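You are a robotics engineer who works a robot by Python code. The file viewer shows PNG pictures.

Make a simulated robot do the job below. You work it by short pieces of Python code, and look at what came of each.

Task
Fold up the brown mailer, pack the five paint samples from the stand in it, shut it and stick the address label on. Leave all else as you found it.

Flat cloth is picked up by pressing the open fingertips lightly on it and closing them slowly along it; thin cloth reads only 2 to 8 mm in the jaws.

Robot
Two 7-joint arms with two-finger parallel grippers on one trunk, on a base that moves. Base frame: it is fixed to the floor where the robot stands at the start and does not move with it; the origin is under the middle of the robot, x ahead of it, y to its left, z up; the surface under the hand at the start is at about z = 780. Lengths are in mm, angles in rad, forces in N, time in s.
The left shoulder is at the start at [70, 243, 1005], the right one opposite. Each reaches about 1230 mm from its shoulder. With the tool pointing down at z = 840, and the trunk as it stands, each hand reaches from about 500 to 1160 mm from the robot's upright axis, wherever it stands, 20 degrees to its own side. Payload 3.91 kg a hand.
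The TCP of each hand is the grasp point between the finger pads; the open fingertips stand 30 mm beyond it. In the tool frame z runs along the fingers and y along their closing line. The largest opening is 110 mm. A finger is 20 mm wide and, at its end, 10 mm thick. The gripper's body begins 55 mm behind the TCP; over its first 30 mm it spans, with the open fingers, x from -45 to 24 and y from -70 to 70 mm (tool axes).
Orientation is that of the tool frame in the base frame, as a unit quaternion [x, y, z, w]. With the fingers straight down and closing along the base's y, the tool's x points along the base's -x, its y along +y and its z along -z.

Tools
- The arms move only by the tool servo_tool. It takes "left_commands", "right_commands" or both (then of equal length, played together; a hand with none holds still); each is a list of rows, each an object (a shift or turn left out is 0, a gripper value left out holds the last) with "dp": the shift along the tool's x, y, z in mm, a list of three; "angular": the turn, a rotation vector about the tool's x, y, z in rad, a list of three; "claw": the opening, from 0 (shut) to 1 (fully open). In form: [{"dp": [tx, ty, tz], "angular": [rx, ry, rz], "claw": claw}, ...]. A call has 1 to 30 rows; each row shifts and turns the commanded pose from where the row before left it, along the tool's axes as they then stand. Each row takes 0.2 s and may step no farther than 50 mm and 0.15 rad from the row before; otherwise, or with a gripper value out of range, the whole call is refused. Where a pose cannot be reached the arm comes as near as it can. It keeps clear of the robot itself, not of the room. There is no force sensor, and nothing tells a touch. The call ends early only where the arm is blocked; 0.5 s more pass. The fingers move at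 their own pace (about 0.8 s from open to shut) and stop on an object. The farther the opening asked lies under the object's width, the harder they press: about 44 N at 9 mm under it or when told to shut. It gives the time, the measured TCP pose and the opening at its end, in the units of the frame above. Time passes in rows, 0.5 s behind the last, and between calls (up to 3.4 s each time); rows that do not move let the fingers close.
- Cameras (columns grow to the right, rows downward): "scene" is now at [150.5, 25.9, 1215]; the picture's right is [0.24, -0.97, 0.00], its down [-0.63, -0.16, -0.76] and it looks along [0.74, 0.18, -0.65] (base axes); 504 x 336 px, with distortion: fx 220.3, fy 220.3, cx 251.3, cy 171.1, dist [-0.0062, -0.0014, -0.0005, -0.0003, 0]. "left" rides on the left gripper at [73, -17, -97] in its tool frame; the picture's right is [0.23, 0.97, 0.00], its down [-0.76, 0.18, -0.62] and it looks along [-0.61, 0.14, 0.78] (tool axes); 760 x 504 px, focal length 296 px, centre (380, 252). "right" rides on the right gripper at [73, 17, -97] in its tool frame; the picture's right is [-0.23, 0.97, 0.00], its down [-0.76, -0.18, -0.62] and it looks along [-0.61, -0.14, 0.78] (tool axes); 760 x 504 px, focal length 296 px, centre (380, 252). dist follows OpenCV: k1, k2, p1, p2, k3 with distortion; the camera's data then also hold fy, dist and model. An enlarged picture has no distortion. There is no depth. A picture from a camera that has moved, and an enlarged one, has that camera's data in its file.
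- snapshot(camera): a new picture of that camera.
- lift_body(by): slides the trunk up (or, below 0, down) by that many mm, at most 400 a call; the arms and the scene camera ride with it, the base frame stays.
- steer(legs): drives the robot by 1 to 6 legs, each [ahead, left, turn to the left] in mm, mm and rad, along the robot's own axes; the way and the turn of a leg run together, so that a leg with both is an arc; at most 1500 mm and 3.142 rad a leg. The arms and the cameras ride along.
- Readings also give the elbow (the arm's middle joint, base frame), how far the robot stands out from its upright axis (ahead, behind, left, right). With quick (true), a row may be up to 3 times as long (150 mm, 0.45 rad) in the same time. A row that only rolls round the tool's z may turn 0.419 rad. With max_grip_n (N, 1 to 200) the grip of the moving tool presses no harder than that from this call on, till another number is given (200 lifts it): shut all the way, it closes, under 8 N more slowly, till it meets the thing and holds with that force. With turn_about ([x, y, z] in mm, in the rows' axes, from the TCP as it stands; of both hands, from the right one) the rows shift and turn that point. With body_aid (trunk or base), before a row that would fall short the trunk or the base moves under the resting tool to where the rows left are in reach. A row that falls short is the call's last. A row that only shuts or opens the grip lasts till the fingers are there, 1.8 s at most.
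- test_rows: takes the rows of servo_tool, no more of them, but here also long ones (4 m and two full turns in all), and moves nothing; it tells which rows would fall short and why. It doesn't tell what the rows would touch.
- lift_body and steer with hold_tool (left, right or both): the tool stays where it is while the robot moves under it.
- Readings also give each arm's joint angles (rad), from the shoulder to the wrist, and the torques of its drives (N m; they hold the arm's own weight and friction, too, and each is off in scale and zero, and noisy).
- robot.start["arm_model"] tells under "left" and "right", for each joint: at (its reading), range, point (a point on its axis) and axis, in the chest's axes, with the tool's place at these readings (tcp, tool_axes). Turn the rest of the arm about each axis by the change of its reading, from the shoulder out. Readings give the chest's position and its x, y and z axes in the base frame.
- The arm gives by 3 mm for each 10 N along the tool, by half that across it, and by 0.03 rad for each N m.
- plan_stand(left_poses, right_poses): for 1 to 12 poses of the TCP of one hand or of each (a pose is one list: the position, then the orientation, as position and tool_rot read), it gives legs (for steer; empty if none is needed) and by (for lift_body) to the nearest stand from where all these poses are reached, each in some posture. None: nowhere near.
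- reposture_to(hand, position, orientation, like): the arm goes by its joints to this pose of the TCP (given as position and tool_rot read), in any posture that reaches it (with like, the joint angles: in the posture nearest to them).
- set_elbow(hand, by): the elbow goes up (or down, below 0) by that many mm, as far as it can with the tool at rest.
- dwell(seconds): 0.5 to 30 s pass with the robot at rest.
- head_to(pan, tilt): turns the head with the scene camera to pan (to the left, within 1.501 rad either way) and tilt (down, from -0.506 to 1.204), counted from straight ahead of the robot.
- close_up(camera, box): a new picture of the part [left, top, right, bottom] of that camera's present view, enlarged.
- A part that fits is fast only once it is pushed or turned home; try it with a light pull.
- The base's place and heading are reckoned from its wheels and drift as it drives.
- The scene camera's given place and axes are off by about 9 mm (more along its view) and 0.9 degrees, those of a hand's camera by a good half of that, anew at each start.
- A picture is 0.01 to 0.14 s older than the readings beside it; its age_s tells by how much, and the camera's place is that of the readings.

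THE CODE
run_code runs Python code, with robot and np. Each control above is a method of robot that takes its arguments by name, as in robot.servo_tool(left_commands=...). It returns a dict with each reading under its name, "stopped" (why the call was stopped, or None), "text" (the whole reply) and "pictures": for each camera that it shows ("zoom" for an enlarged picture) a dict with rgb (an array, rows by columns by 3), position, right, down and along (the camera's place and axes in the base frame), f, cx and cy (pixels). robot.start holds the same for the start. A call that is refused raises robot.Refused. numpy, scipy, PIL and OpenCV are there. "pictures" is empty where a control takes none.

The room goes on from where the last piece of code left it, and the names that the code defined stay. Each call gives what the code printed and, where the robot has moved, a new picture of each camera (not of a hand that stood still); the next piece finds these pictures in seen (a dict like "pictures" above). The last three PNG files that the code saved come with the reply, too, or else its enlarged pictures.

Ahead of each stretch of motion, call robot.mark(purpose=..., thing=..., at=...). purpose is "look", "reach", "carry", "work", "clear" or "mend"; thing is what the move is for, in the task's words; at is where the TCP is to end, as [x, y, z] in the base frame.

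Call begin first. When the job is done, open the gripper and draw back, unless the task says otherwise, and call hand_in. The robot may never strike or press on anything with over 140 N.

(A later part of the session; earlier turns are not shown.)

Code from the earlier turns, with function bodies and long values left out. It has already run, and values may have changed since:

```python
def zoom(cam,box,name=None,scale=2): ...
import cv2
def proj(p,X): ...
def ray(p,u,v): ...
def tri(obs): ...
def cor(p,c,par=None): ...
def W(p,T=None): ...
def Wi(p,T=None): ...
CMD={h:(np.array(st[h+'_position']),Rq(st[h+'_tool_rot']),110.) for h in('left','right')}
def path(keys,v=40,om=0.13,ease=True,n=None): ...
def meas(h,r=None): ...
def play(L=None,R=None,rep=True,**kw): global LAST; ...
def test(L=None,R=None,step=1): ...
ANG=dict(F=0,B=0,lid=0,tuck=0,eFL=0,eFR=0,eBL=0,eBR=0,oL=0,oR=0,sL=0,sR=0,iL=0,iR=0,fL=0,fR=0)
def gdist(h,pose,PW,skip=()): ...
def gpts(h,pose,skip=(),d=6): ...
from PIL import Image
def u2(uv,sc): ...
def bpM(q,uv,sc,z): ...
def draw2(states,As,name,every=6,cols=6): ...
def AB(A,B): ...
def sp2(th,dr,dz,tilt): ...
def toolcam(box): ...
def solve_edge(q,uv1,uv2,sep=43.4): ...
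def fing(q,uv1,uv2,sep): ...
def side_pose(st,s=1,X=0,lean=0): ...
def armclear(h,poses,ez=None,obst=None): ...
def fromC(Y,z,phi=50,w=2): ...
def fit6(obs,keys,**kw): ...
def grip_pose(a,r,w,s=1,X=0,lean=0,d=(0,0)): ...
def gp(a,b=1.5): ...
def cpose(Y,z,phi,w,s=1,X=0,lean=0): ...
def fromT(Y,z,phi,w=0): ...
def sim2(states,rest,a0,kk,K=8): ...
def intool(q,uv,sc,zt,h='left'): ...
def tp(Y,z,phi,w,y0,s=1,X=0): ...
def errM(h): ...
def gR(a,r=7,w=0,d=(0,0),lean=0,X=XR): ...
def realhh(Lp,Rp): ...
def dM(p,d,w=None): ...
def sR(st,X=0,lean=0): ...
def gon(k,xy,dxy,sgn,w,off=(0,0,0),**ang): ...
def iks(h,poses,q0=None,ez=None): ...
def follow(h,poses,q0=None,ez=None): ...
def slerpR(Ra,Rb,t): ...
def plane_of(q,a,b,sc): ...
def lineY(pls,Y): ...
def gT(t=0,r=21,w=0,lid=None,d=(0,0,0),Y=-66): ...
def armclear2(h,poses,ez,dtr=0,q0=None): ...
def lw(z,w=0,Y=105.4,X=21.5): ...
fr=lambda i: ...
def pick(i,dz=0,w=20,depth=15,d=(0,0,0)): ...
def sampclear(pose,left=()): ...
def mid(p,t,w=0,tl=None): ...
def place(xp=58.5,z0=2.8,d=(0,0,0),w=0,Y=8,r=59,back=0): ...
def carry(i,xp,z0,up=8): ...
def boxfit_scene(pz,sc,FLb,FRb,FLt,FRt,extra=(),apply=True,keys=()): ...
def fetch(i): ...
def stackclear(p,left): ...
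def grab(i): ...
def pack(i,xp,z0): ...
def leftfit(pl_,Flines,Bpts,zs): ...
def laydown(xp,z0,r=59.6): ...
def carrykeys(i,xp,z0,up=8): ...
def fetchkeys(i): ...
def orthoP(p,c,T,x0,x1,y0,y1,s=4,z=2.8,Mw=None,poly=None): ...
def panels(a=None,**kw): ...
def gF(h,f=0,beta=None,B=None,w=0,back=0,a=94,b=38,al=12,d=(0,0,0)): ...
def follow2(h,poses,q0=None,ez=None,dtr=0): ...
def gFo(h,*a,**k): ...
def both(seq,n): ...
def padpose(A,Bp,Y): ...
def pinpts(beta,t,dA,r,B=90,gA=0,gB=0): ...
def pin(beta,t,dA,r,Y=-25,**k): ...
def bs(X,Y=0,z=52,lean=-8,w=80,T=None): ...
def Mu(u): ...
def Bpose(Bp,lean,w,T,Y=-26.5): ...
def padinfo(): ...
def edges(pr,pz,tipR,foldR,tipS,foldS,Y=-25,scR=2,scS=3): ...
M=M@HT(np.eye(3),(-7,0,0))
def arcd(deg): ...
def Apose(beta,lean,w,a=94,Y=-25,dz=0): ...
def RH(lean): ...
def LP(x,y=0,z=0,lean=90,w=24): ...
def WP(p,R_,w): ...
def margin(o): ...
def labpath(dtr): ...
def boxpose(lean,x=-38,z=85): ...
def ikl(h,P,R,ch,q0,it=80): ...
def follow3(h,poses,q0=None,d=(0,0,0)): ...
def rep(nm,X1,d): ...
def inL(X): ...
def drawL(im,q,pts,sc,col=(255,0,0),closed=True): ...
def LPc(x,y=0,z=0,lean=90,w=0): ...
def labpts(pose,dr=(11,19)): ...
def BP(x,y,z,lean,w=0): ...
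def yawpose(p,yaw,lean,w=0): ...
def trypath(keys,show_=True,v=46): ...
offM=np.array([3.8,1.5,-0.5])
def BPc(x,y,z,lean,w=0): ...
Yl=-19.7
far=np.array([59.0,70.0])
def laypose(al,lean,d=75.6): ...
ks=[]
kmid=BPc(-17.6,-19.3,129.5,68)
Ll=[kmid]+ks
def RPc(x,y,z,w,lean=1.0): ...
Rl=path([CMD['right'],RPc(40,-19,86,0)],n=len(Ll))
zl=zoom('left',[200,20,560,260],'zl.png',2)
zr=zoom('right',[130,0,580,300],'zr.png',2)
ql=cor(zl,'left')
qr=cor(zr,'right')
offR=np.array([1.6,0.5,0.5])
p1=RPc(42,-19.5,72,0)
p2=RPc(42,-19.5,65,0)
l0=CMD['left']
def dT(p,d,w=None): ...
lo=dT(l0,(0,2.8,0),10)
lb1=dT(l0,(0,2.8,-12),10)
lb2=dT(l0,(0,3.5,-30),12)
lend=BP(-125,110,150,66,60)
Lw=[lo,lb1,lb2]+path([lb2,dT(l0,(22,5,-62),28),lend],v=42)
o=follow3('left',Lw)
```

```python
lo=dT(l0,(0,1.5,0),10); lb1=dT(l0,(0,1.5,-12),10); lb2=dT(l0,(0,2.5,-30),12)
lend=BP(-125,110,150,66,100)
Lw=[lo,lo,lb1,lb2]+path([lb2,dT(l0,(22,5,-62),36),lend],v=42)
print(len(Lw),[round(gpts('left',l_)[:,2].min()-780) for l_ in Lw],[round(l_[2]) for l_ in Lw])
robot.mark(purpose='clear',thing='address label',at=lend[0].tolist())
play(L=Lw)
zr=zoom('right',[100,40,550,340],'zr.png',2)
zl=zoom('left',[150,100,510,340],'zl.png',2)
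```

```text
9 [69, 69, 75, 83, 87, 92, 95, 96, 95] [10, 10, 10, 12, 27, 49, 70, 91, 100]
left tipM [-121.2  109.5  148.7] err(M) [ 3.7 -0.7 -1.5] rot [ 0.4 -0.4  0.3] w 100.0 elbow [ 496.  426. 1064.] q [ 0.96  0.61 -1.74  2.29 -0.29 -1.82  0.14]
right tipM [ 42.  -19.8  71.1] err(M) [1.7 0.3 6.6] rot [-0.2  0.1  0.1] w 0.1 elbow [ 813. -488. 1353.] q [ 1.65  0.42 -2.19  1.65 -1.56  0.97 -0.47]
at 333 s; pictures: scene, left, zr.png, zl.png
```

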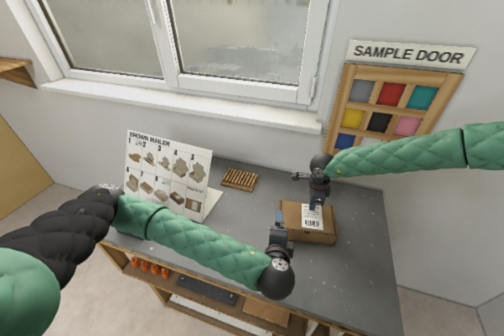

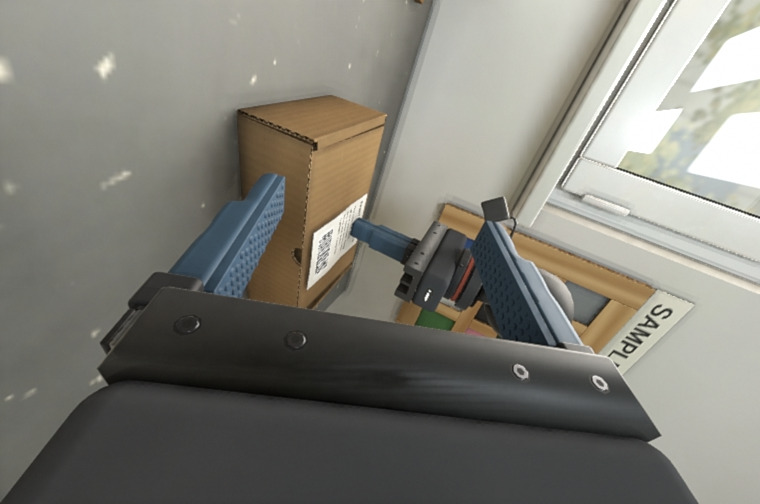

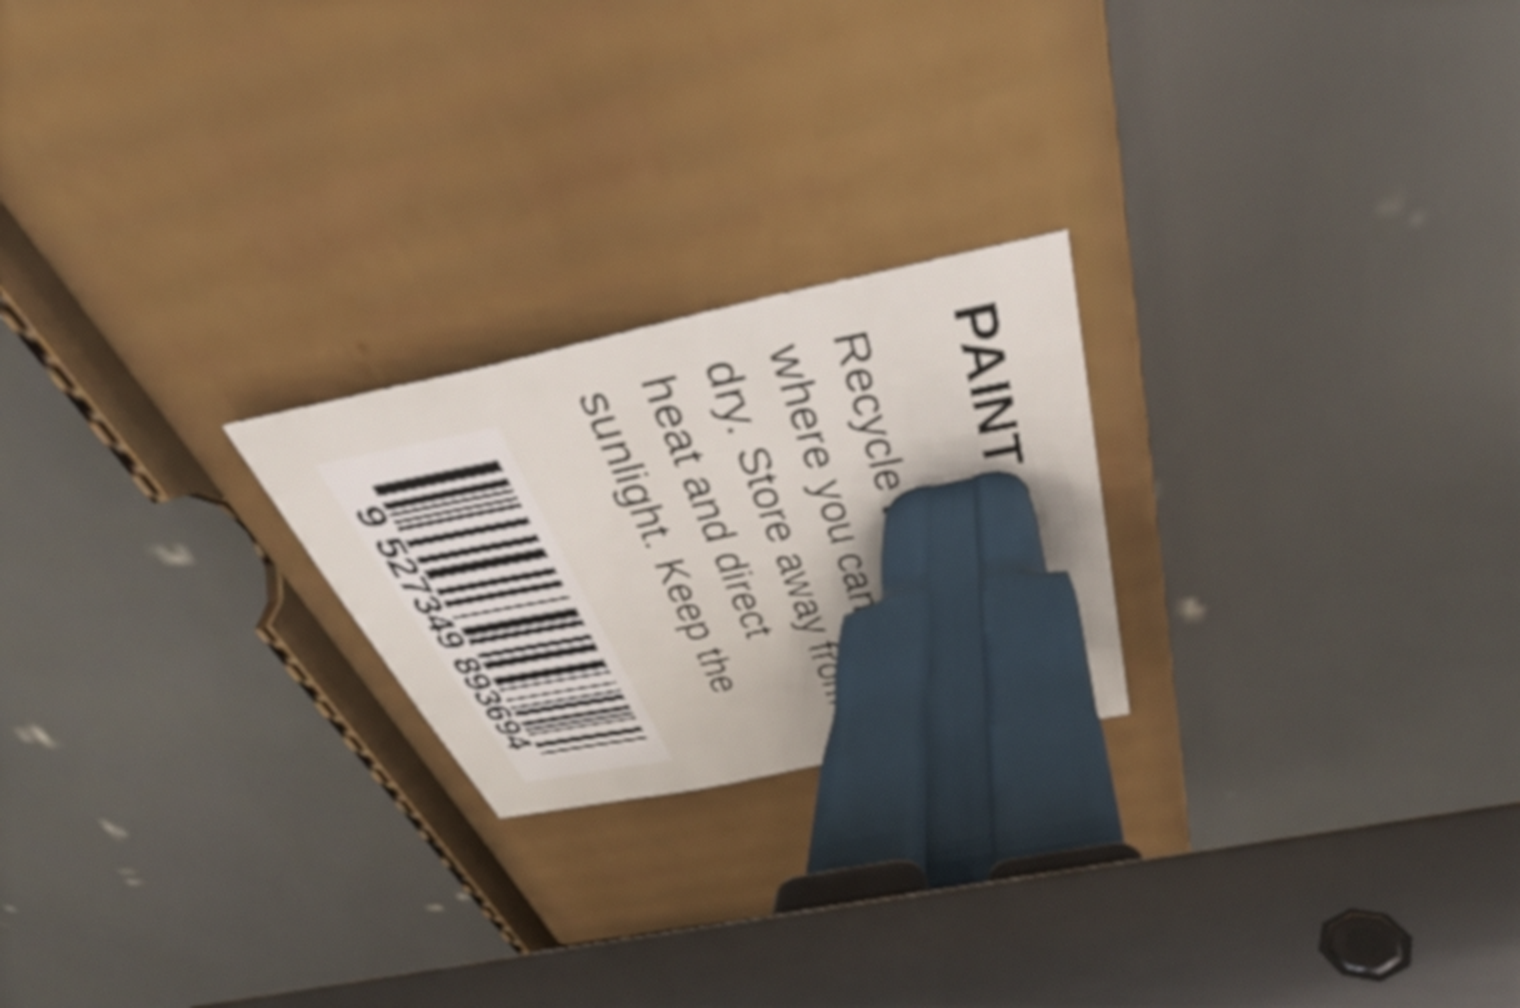

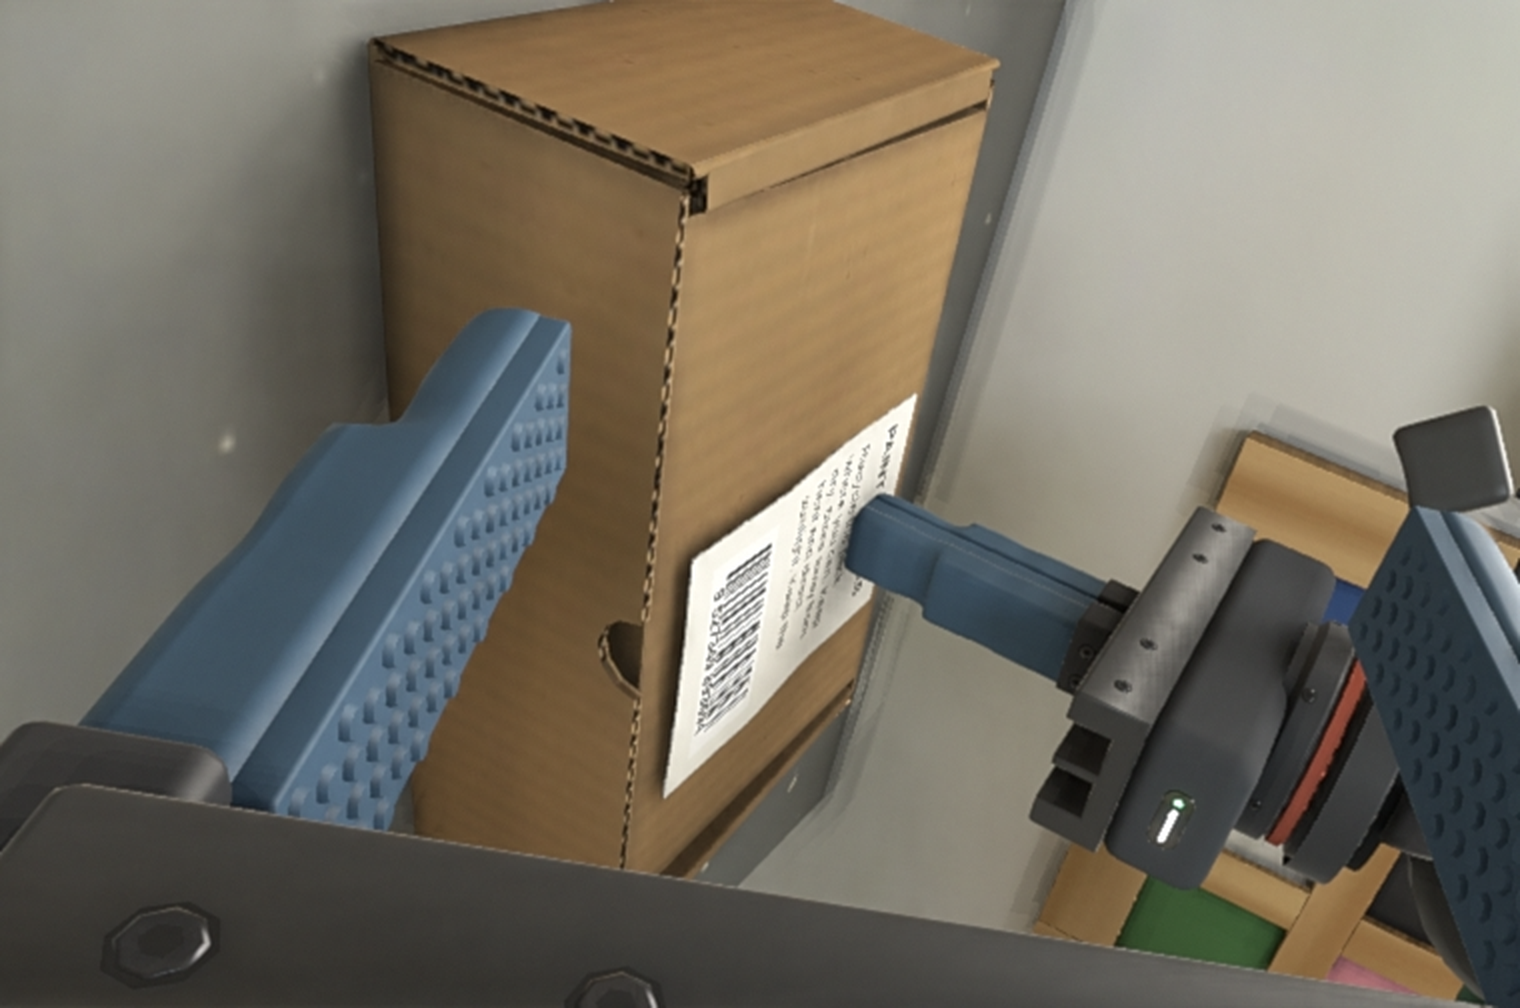

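```python
ql=cor(zl,'left'); qr=cor(zr,'right')
for nm,a,b in [('farL',(916,394),(1068,230)),('frontL',(692,559),(222,425)),('frontR',(664,797),(499,818)),('notchL',(645,622),(165,500)),('notchR',(640,700),(262,627))]:
    X,res=tri([(ql,*u2(a,2)),(qr,*u2(b,2))]); print(nm,Wi(X).round(1),np.round(res,1))
# lid's front edge in the right picture, on the plane X=-62.3
def on_X(q,uv,sc,X0):
    o=Wi(q['position']); d=M[:3,:3].T@ray(q,*u2(uv,sc)); return o+d*(X0-o[0])/d[0]
for uv in [(0,200),(225,498),(555,940)]: print('lid edge',on_X(qr,uv,2,-62.0).round(1))
for uv in [(0,272),(185,497),(530,950)]: print('wall top inner',on_X(qr,uv,2,-65.0).round(1))
print(ANG)
zs=zoom('scene',[268,188,352,254],'zs.png',3)
zl2=zoom('left',[270,90,400,200],'zl2.png',2)
```

```text
farL [62.2 18.  71.4] [0.9 0.9]
frontL [-51.3  19.7  69.6] [0.9 0.9]
frontR [-52.6 -56.1  69.8] [1. 1.]
notchL [-67.1  11.5  69. ] [1.2 1.2]
notchR [-67.6 -10.4  69.5] [1.5 1.5]
lid edge [-62.   49.8  64. ]
lid edge [-62.    9.4  64.1]
lid edge [-62.  -94.   65.2]
wall top inner [-65.   43.2  67.9]
wall top inner [-65.   11.7  66.8]
wall top inner [-65.  -91.4  69.2]
{'F': 89, 'B': 90, 'lid': 91.5, 'tuck': 86, 'eFL': 90, 'eFR': 88.57456772247374, 'eBL': 90, 'eBR': 83.20286766364896, 'oL': 90, 'oR': 90, 'sL': 86, 'sR': 88, 'iL': 94, 'iR': 92, 'fL': 88, 'fR': 88}
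at 333 s; pictures: zs.png, zl2.png
```

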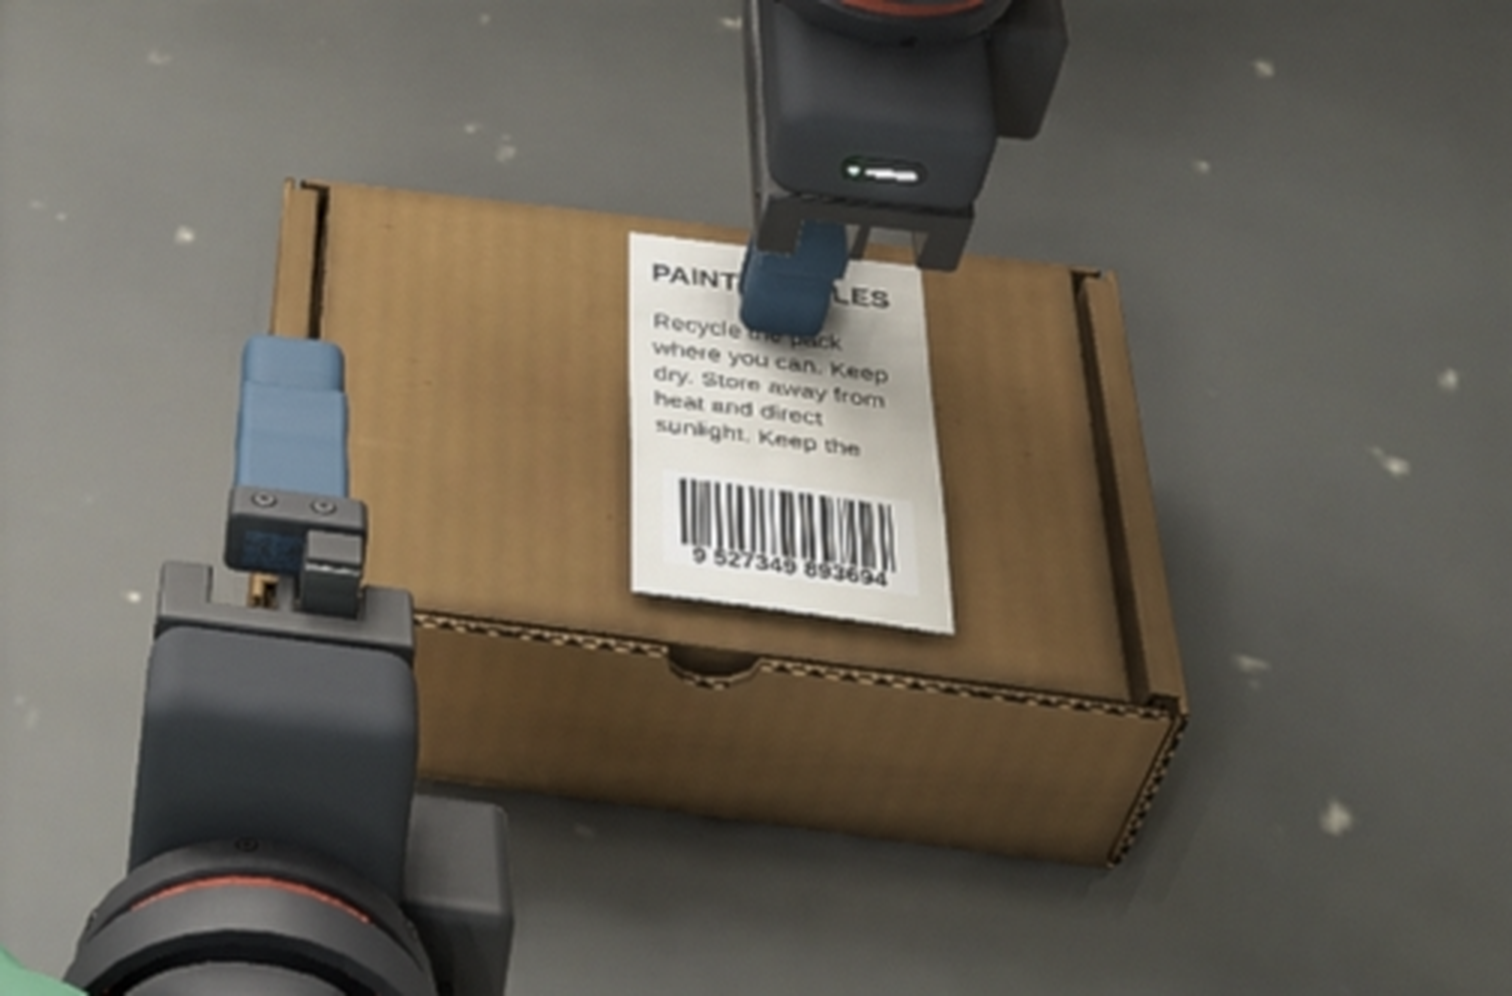

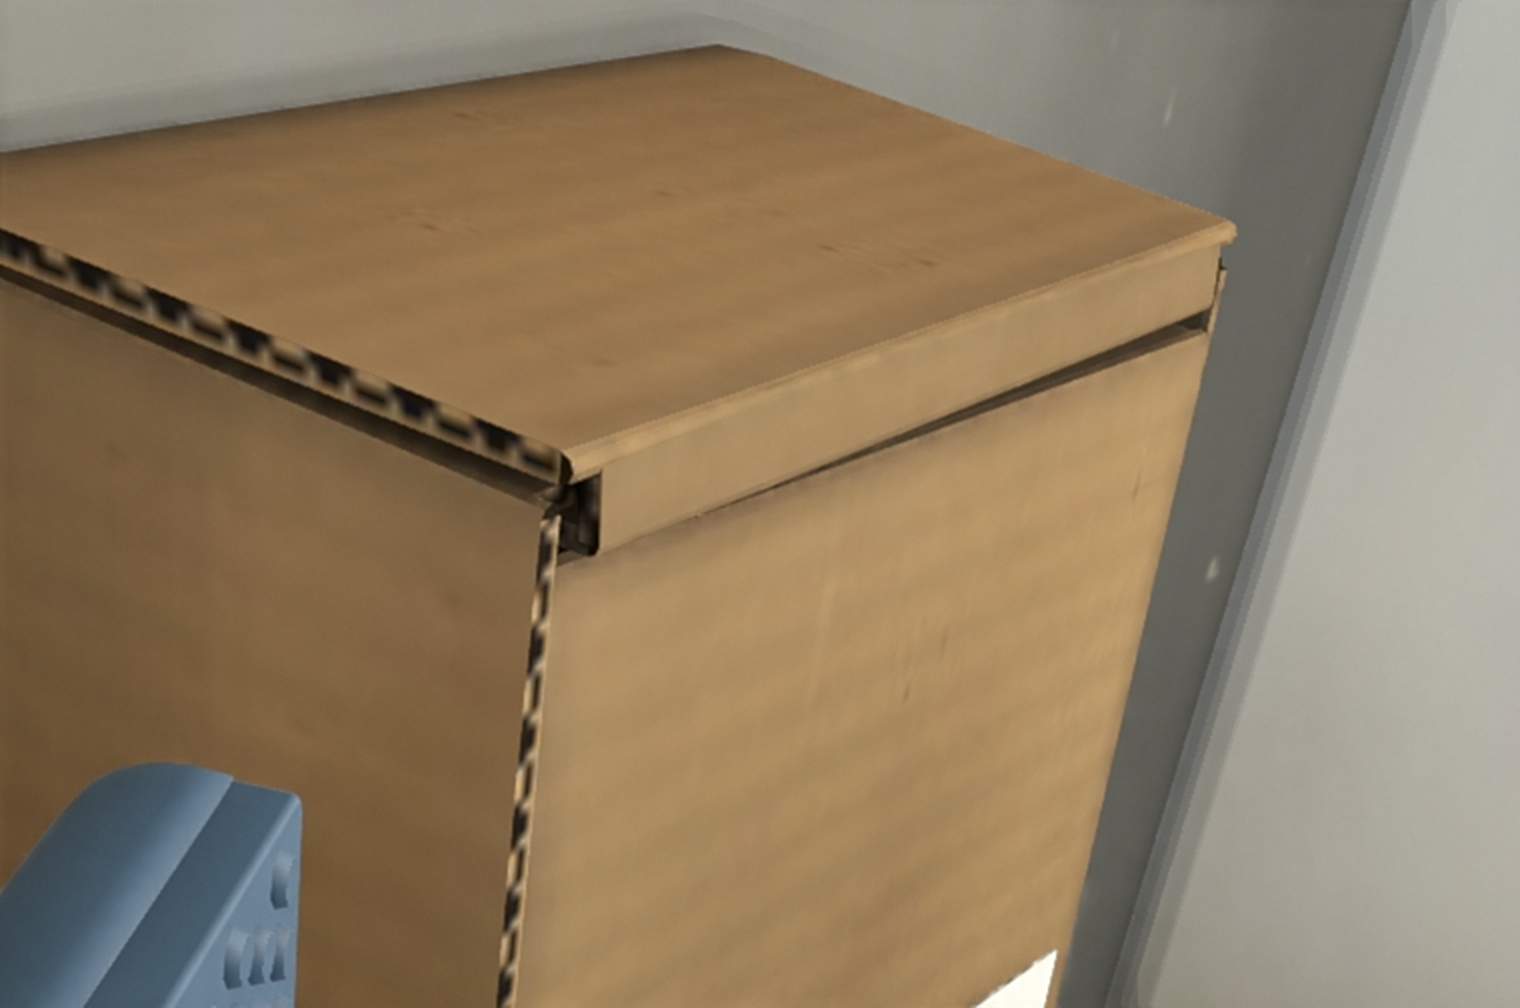

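```python
offR=np.array([1.2,0.4,0.5])
def zlid(x): return 71.1+(x-42)*0.046
def dabs(start,spots,w=28,lean=2.5,dep=6.0):
    rows=[]; x0,y0,w0=start
    for i,(x,y) in enumerate(spots):
        rows.append(RPc(x0,y0,zlid(x0)+7,w0,lean))
        if i==0:
            rows+= [RPc(x0+(x-x0)*t,y0+(y-y0)*t,zlid(x)+13,w,lean) for t in (0.3,0.7)]
        else: rows.append(RPc((x0+x)/2,(y0+y)/2,zlid(x)+14,w,lean))
        rows.append(RPc(x,y,zlid(x)+7,w,lean))
        pr=RPc(x,y,zlid(x)-dep,w,lean); rows+=[RPc(x,y,zlid(x)-2,w,lean),pr,pr]
        x0,y0,w0=x,y,w
    return rows
Rd=dabs((42,-19.5,0),[(24,2),(24,-41),(-14,-41),(-14,2)])
print(len(Rd),min(gdist('right',r_,gpts('left',CMD['left']))[0] for r_ in Rd))
robot.mark(purpose='work',thing='address label',at=Rd[-1][0].tolist())
play(R=Rd)
zr=zoom('right',[130,40,610,360],'zr.png',2)
zl=zoom('left',[250,160,430,300],'zl.png',2)
```

```text
25 61.2
left tipM [-122.6  108.7  148.9] err(M) [ 2.4 -1.6 -1.3] rot [ 0.4 -0.4  0.3] w 100.0 elbow [ 496.  425. 1064.] q [ 0.97  0.61 -1.74  2.29 -0.28 -1.82  0.14]
right tipM [-14.6   3.4  68.7] err(M) [0.7 1.7 6.7] rot [0.2 0.3 0.2] w 27.8 elbow [ 807. -506. 1341.] q [ 1.63  0.45 -2.15  1.79 -1.7   1.   -0.3 ]
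at 338 s; pictures: scene, right, zr.png, zl.png
```

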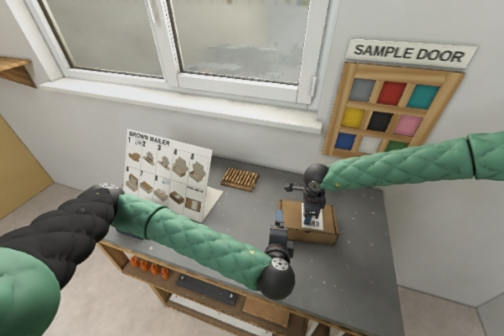

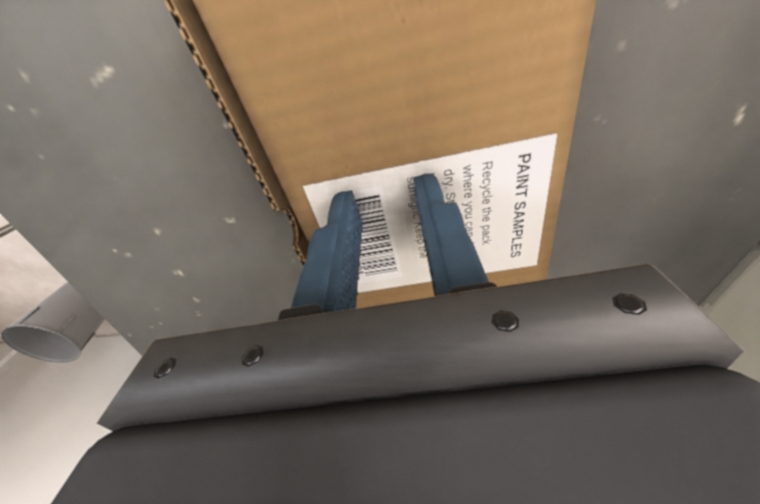

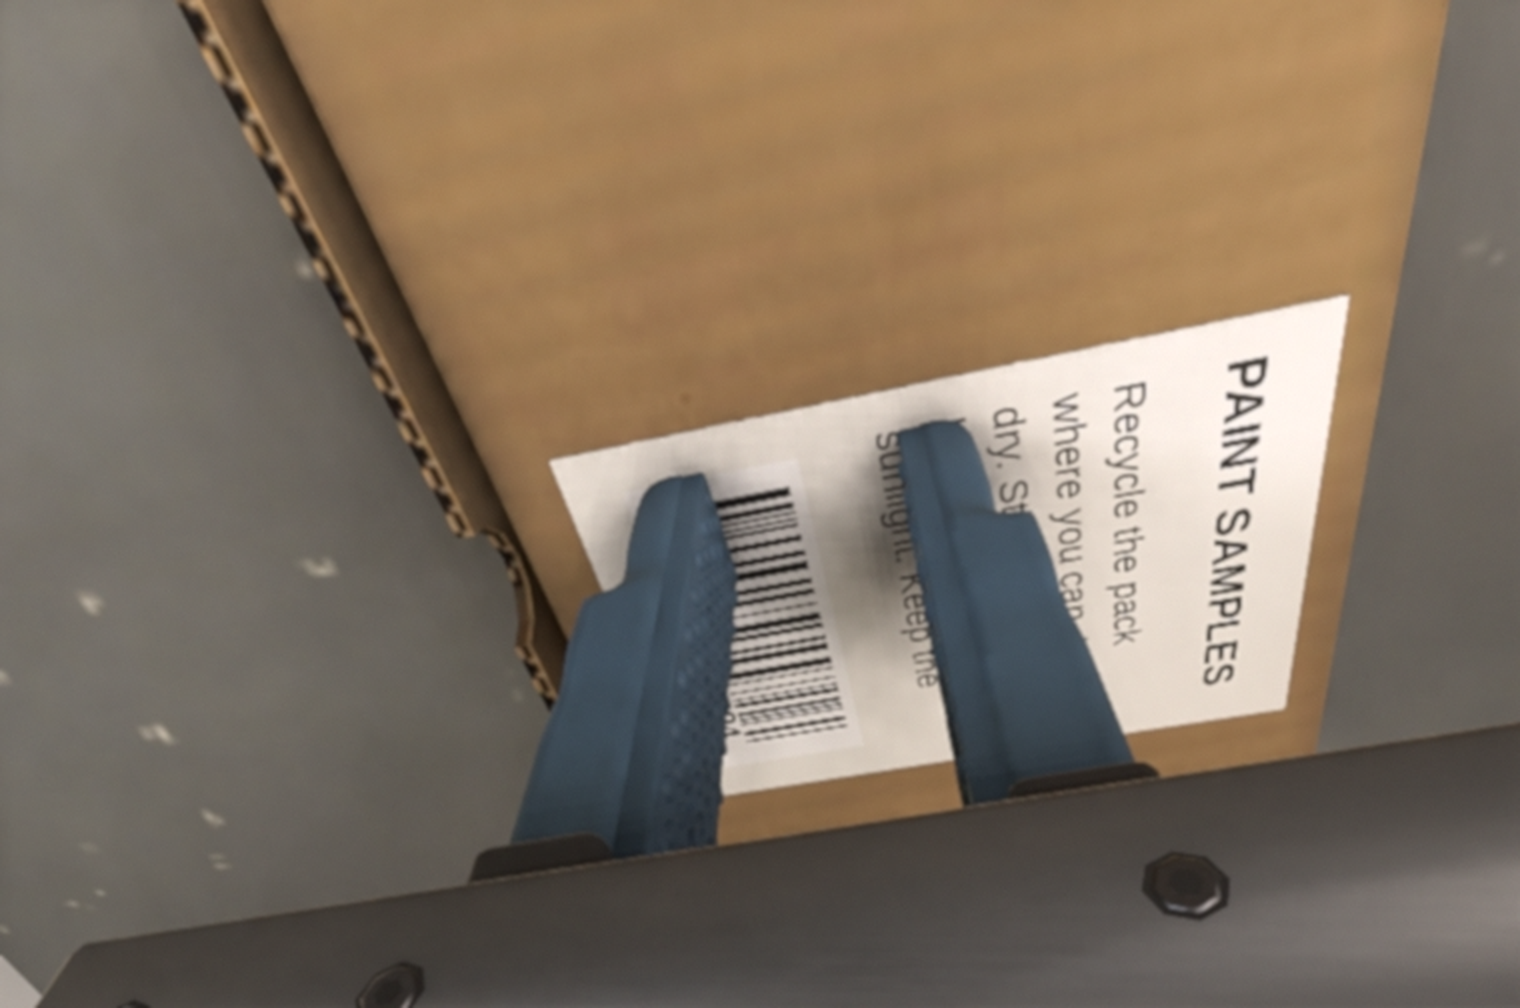

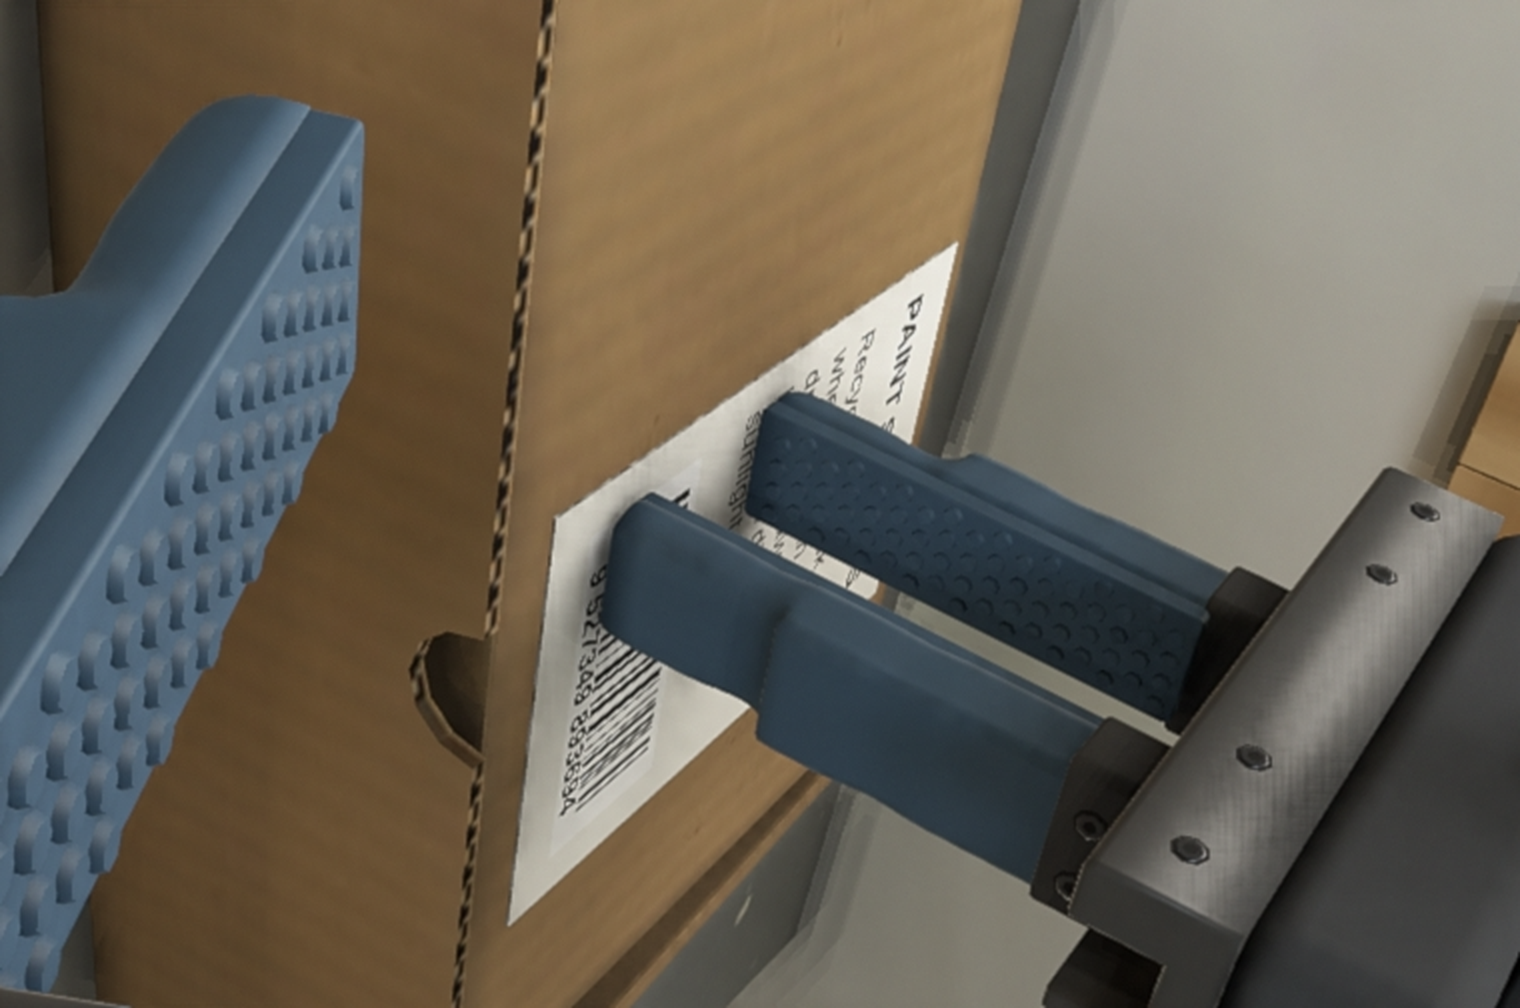

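```python
r0=CMD['right']
up=RPc(-14,2,82,28,2.5); rend=RPc(-25,-10,225,110,5)
Ru=[up]+path([up,rend],v=42)
robot.mark(purpose='clear',thing='brown mailer',at=rend[0].tolist())
play(R=Ru)
zs=zoom('scene',[268,190,352,246],'zs.png',3)
zr=zoom('right',[200,0,560,240],'zr.png',2)
zl=zoom('left',[250,160,430,300],'zl.png',2)
```

```text
left tipM [-120.9  110.   150. ] err(M) [ 4.1 -0.2 -0.2] rot [ 0.4 -0.4  0.3] w 100.0 elbow [ 496.  425. 1064.] q [ 0.97  0.61 -1.74  2.29 -0.28 -1.82  0.14]
right tipM [-25.8  -8.8 227.4] err(M) [0.4 1.6 2.9] rot [0.1 0.1 0.2] w 109.6 elbow [ 788. -556. 1433.] q [ 1.83  0.55 -2.08  1.96 -1.6   1.12 -0.3 ]
at 340 s; pictures: scene, right, zs.png, zr.png, zl.png
```

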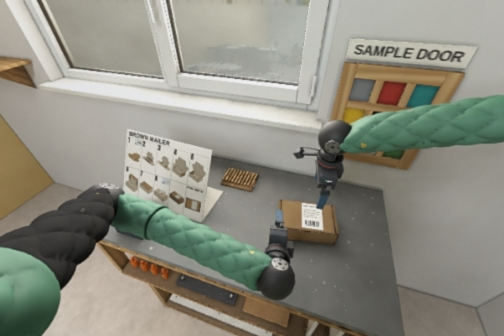

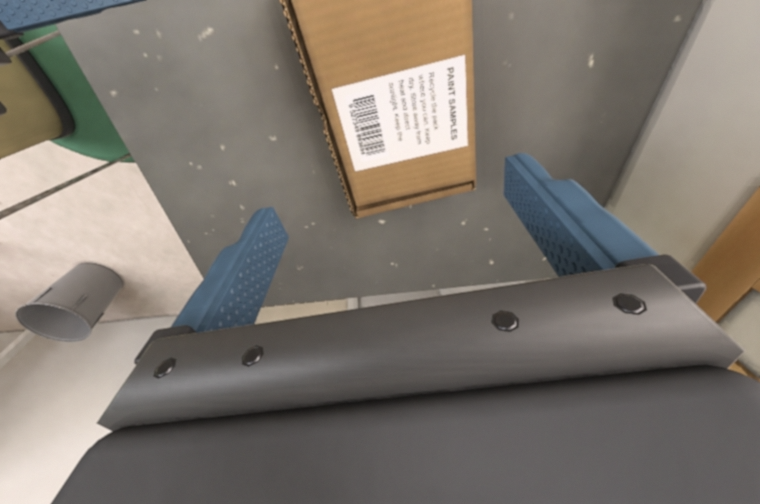

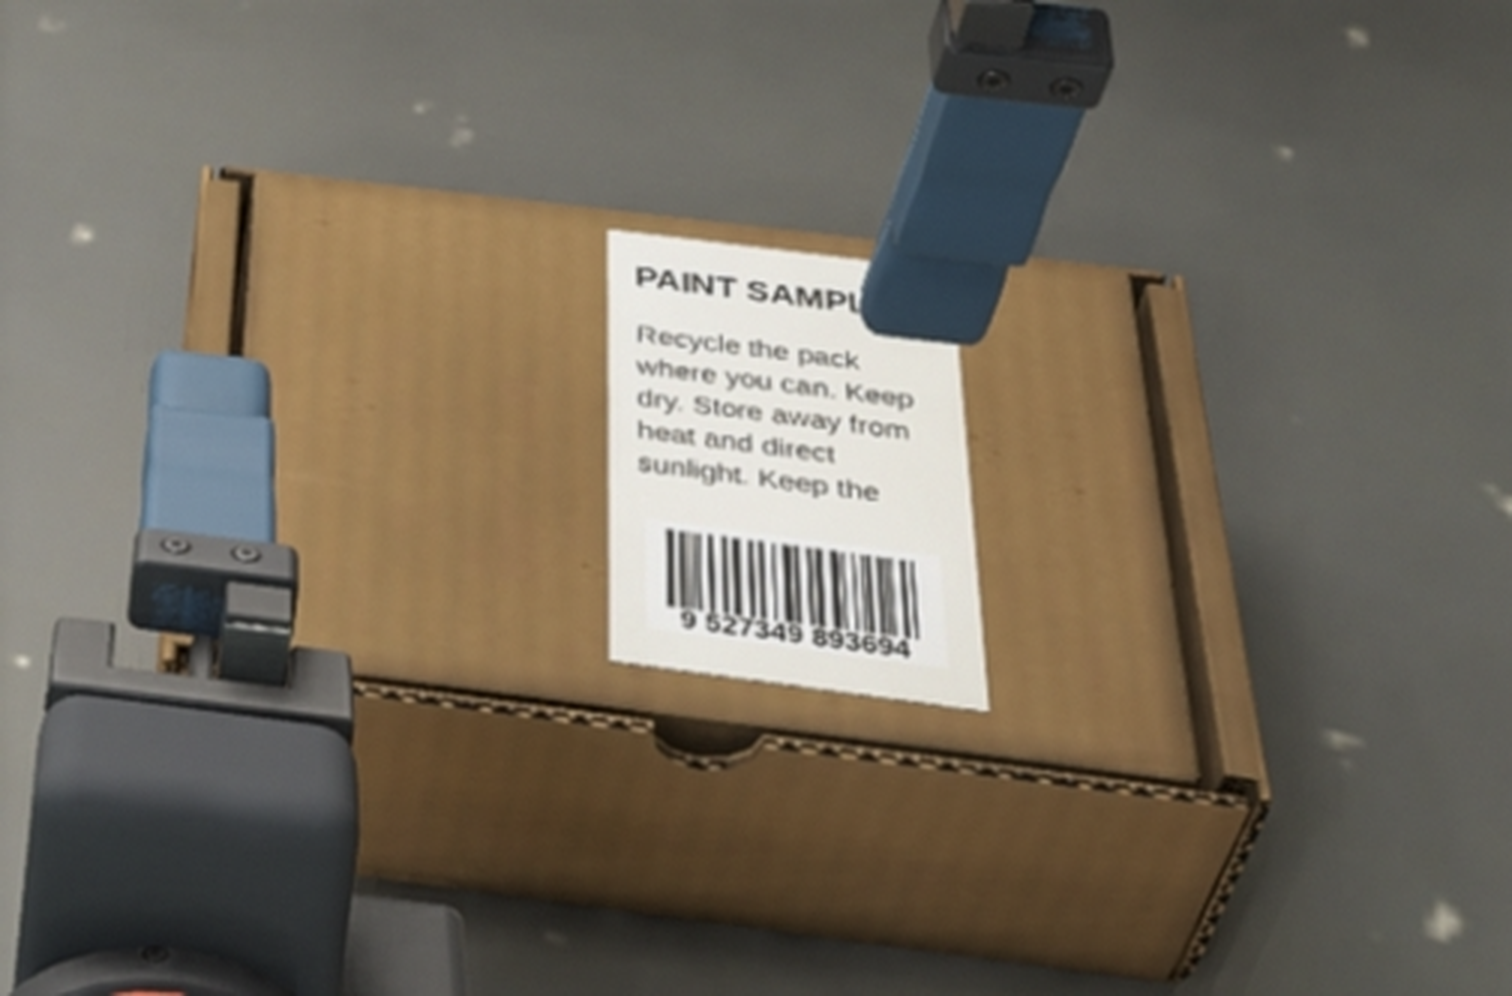

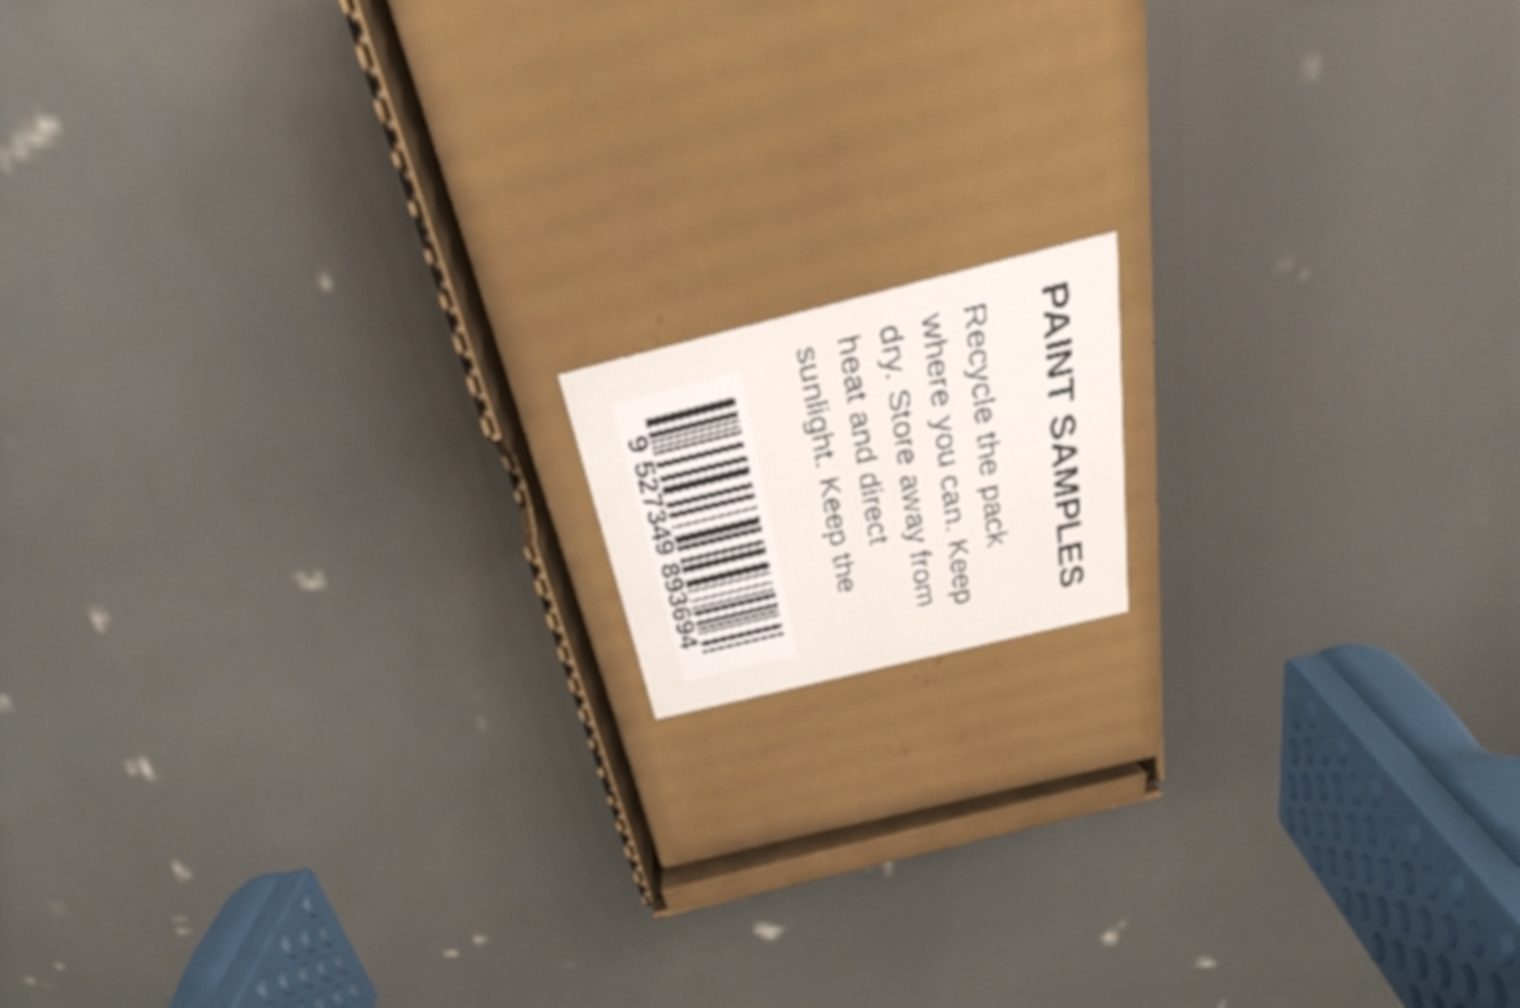

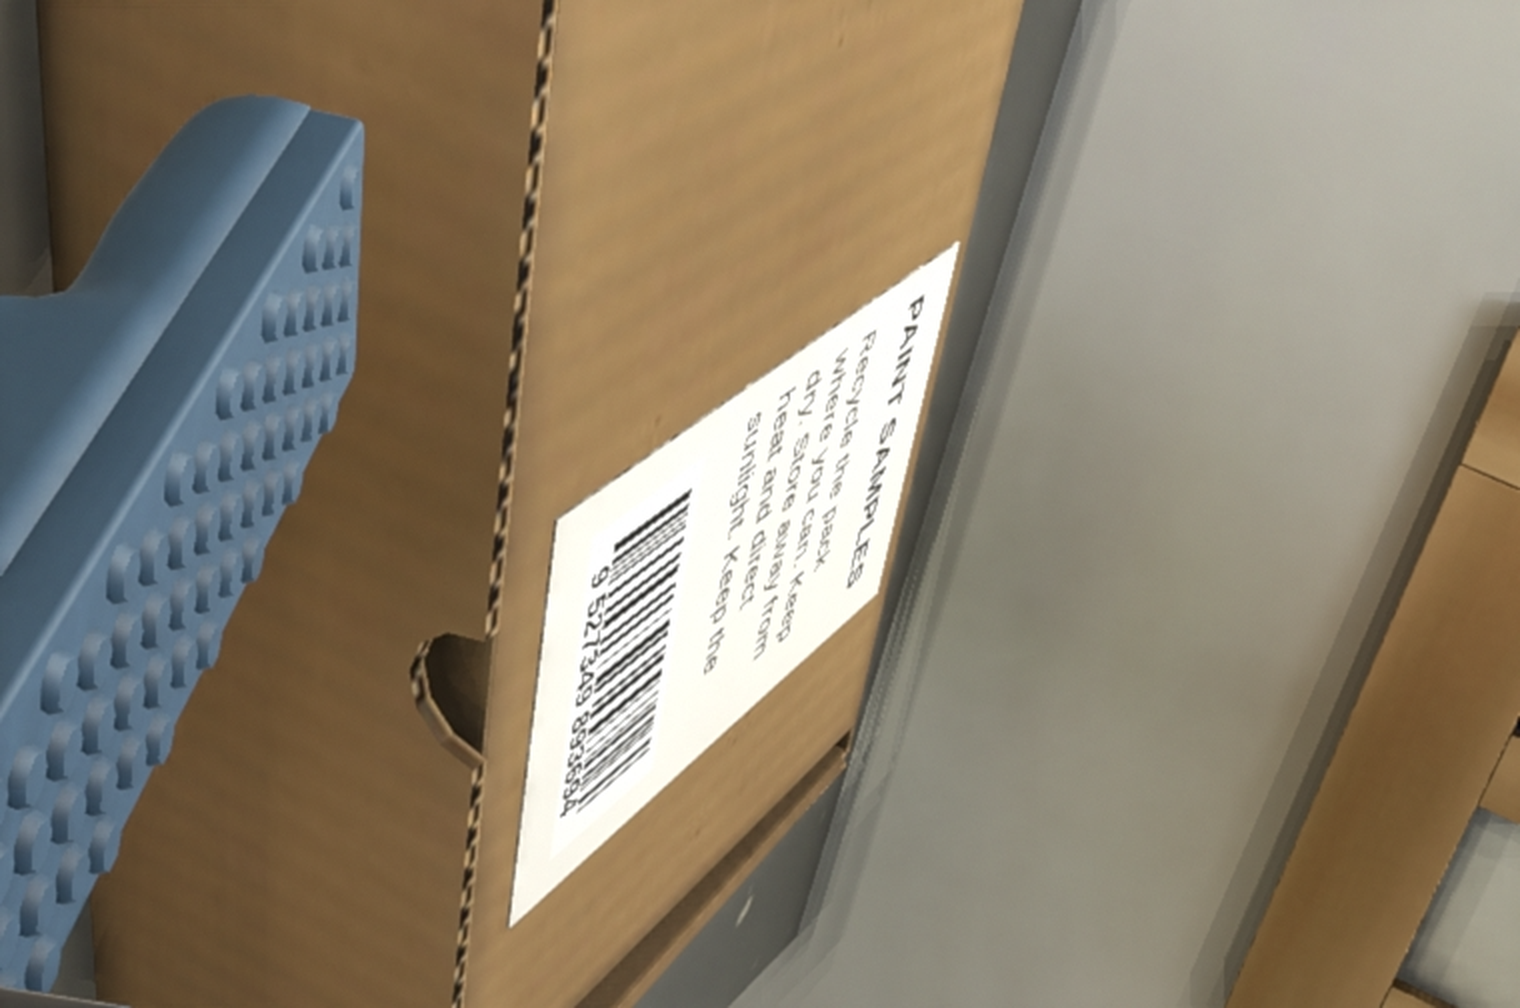

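```python
BXP=np.array([W((x,y,z)) for x in np.linspace(-68,68,18) for y in np.linspace(-110,110,28) for z in (0,35,70)])
for h in('left','right'): print(h,gdist(h,meas(h),BXP))
s0=robot.start['pictures']['scene']; s1=robot.snapshot(camera='scene')['pictures']['scene']
def ortho(p,x0=450,x1=1150,y0=-450,y1=800,sc=1.0,z=780):
    q=cor(p,'scene'); ys=np.arange(y1,y0,-1/sc); xs=np.arange(x1,x0,-1/sc); Y,X=np.meshgrid(ys,xs)
    uv=proj(q,np.stack([X,Y,np.full_like(X,z)],-1)).astype(np.float32)
    return cv2.remap(p['rgb'],uv[...,0],uv[...,1],cv2.INTER_CUBIC)
Image.fromarray(np.vstack([ortho(s0),ortho(s1)])).save('cmp.png')
zt=zoom('scene',[205,155,275,202],'zt.png',2)
```

```text
left (80.4, 'f-')
right (153.2, 'f-')
at 340 s; pictures: cmp.png, zt.png
```

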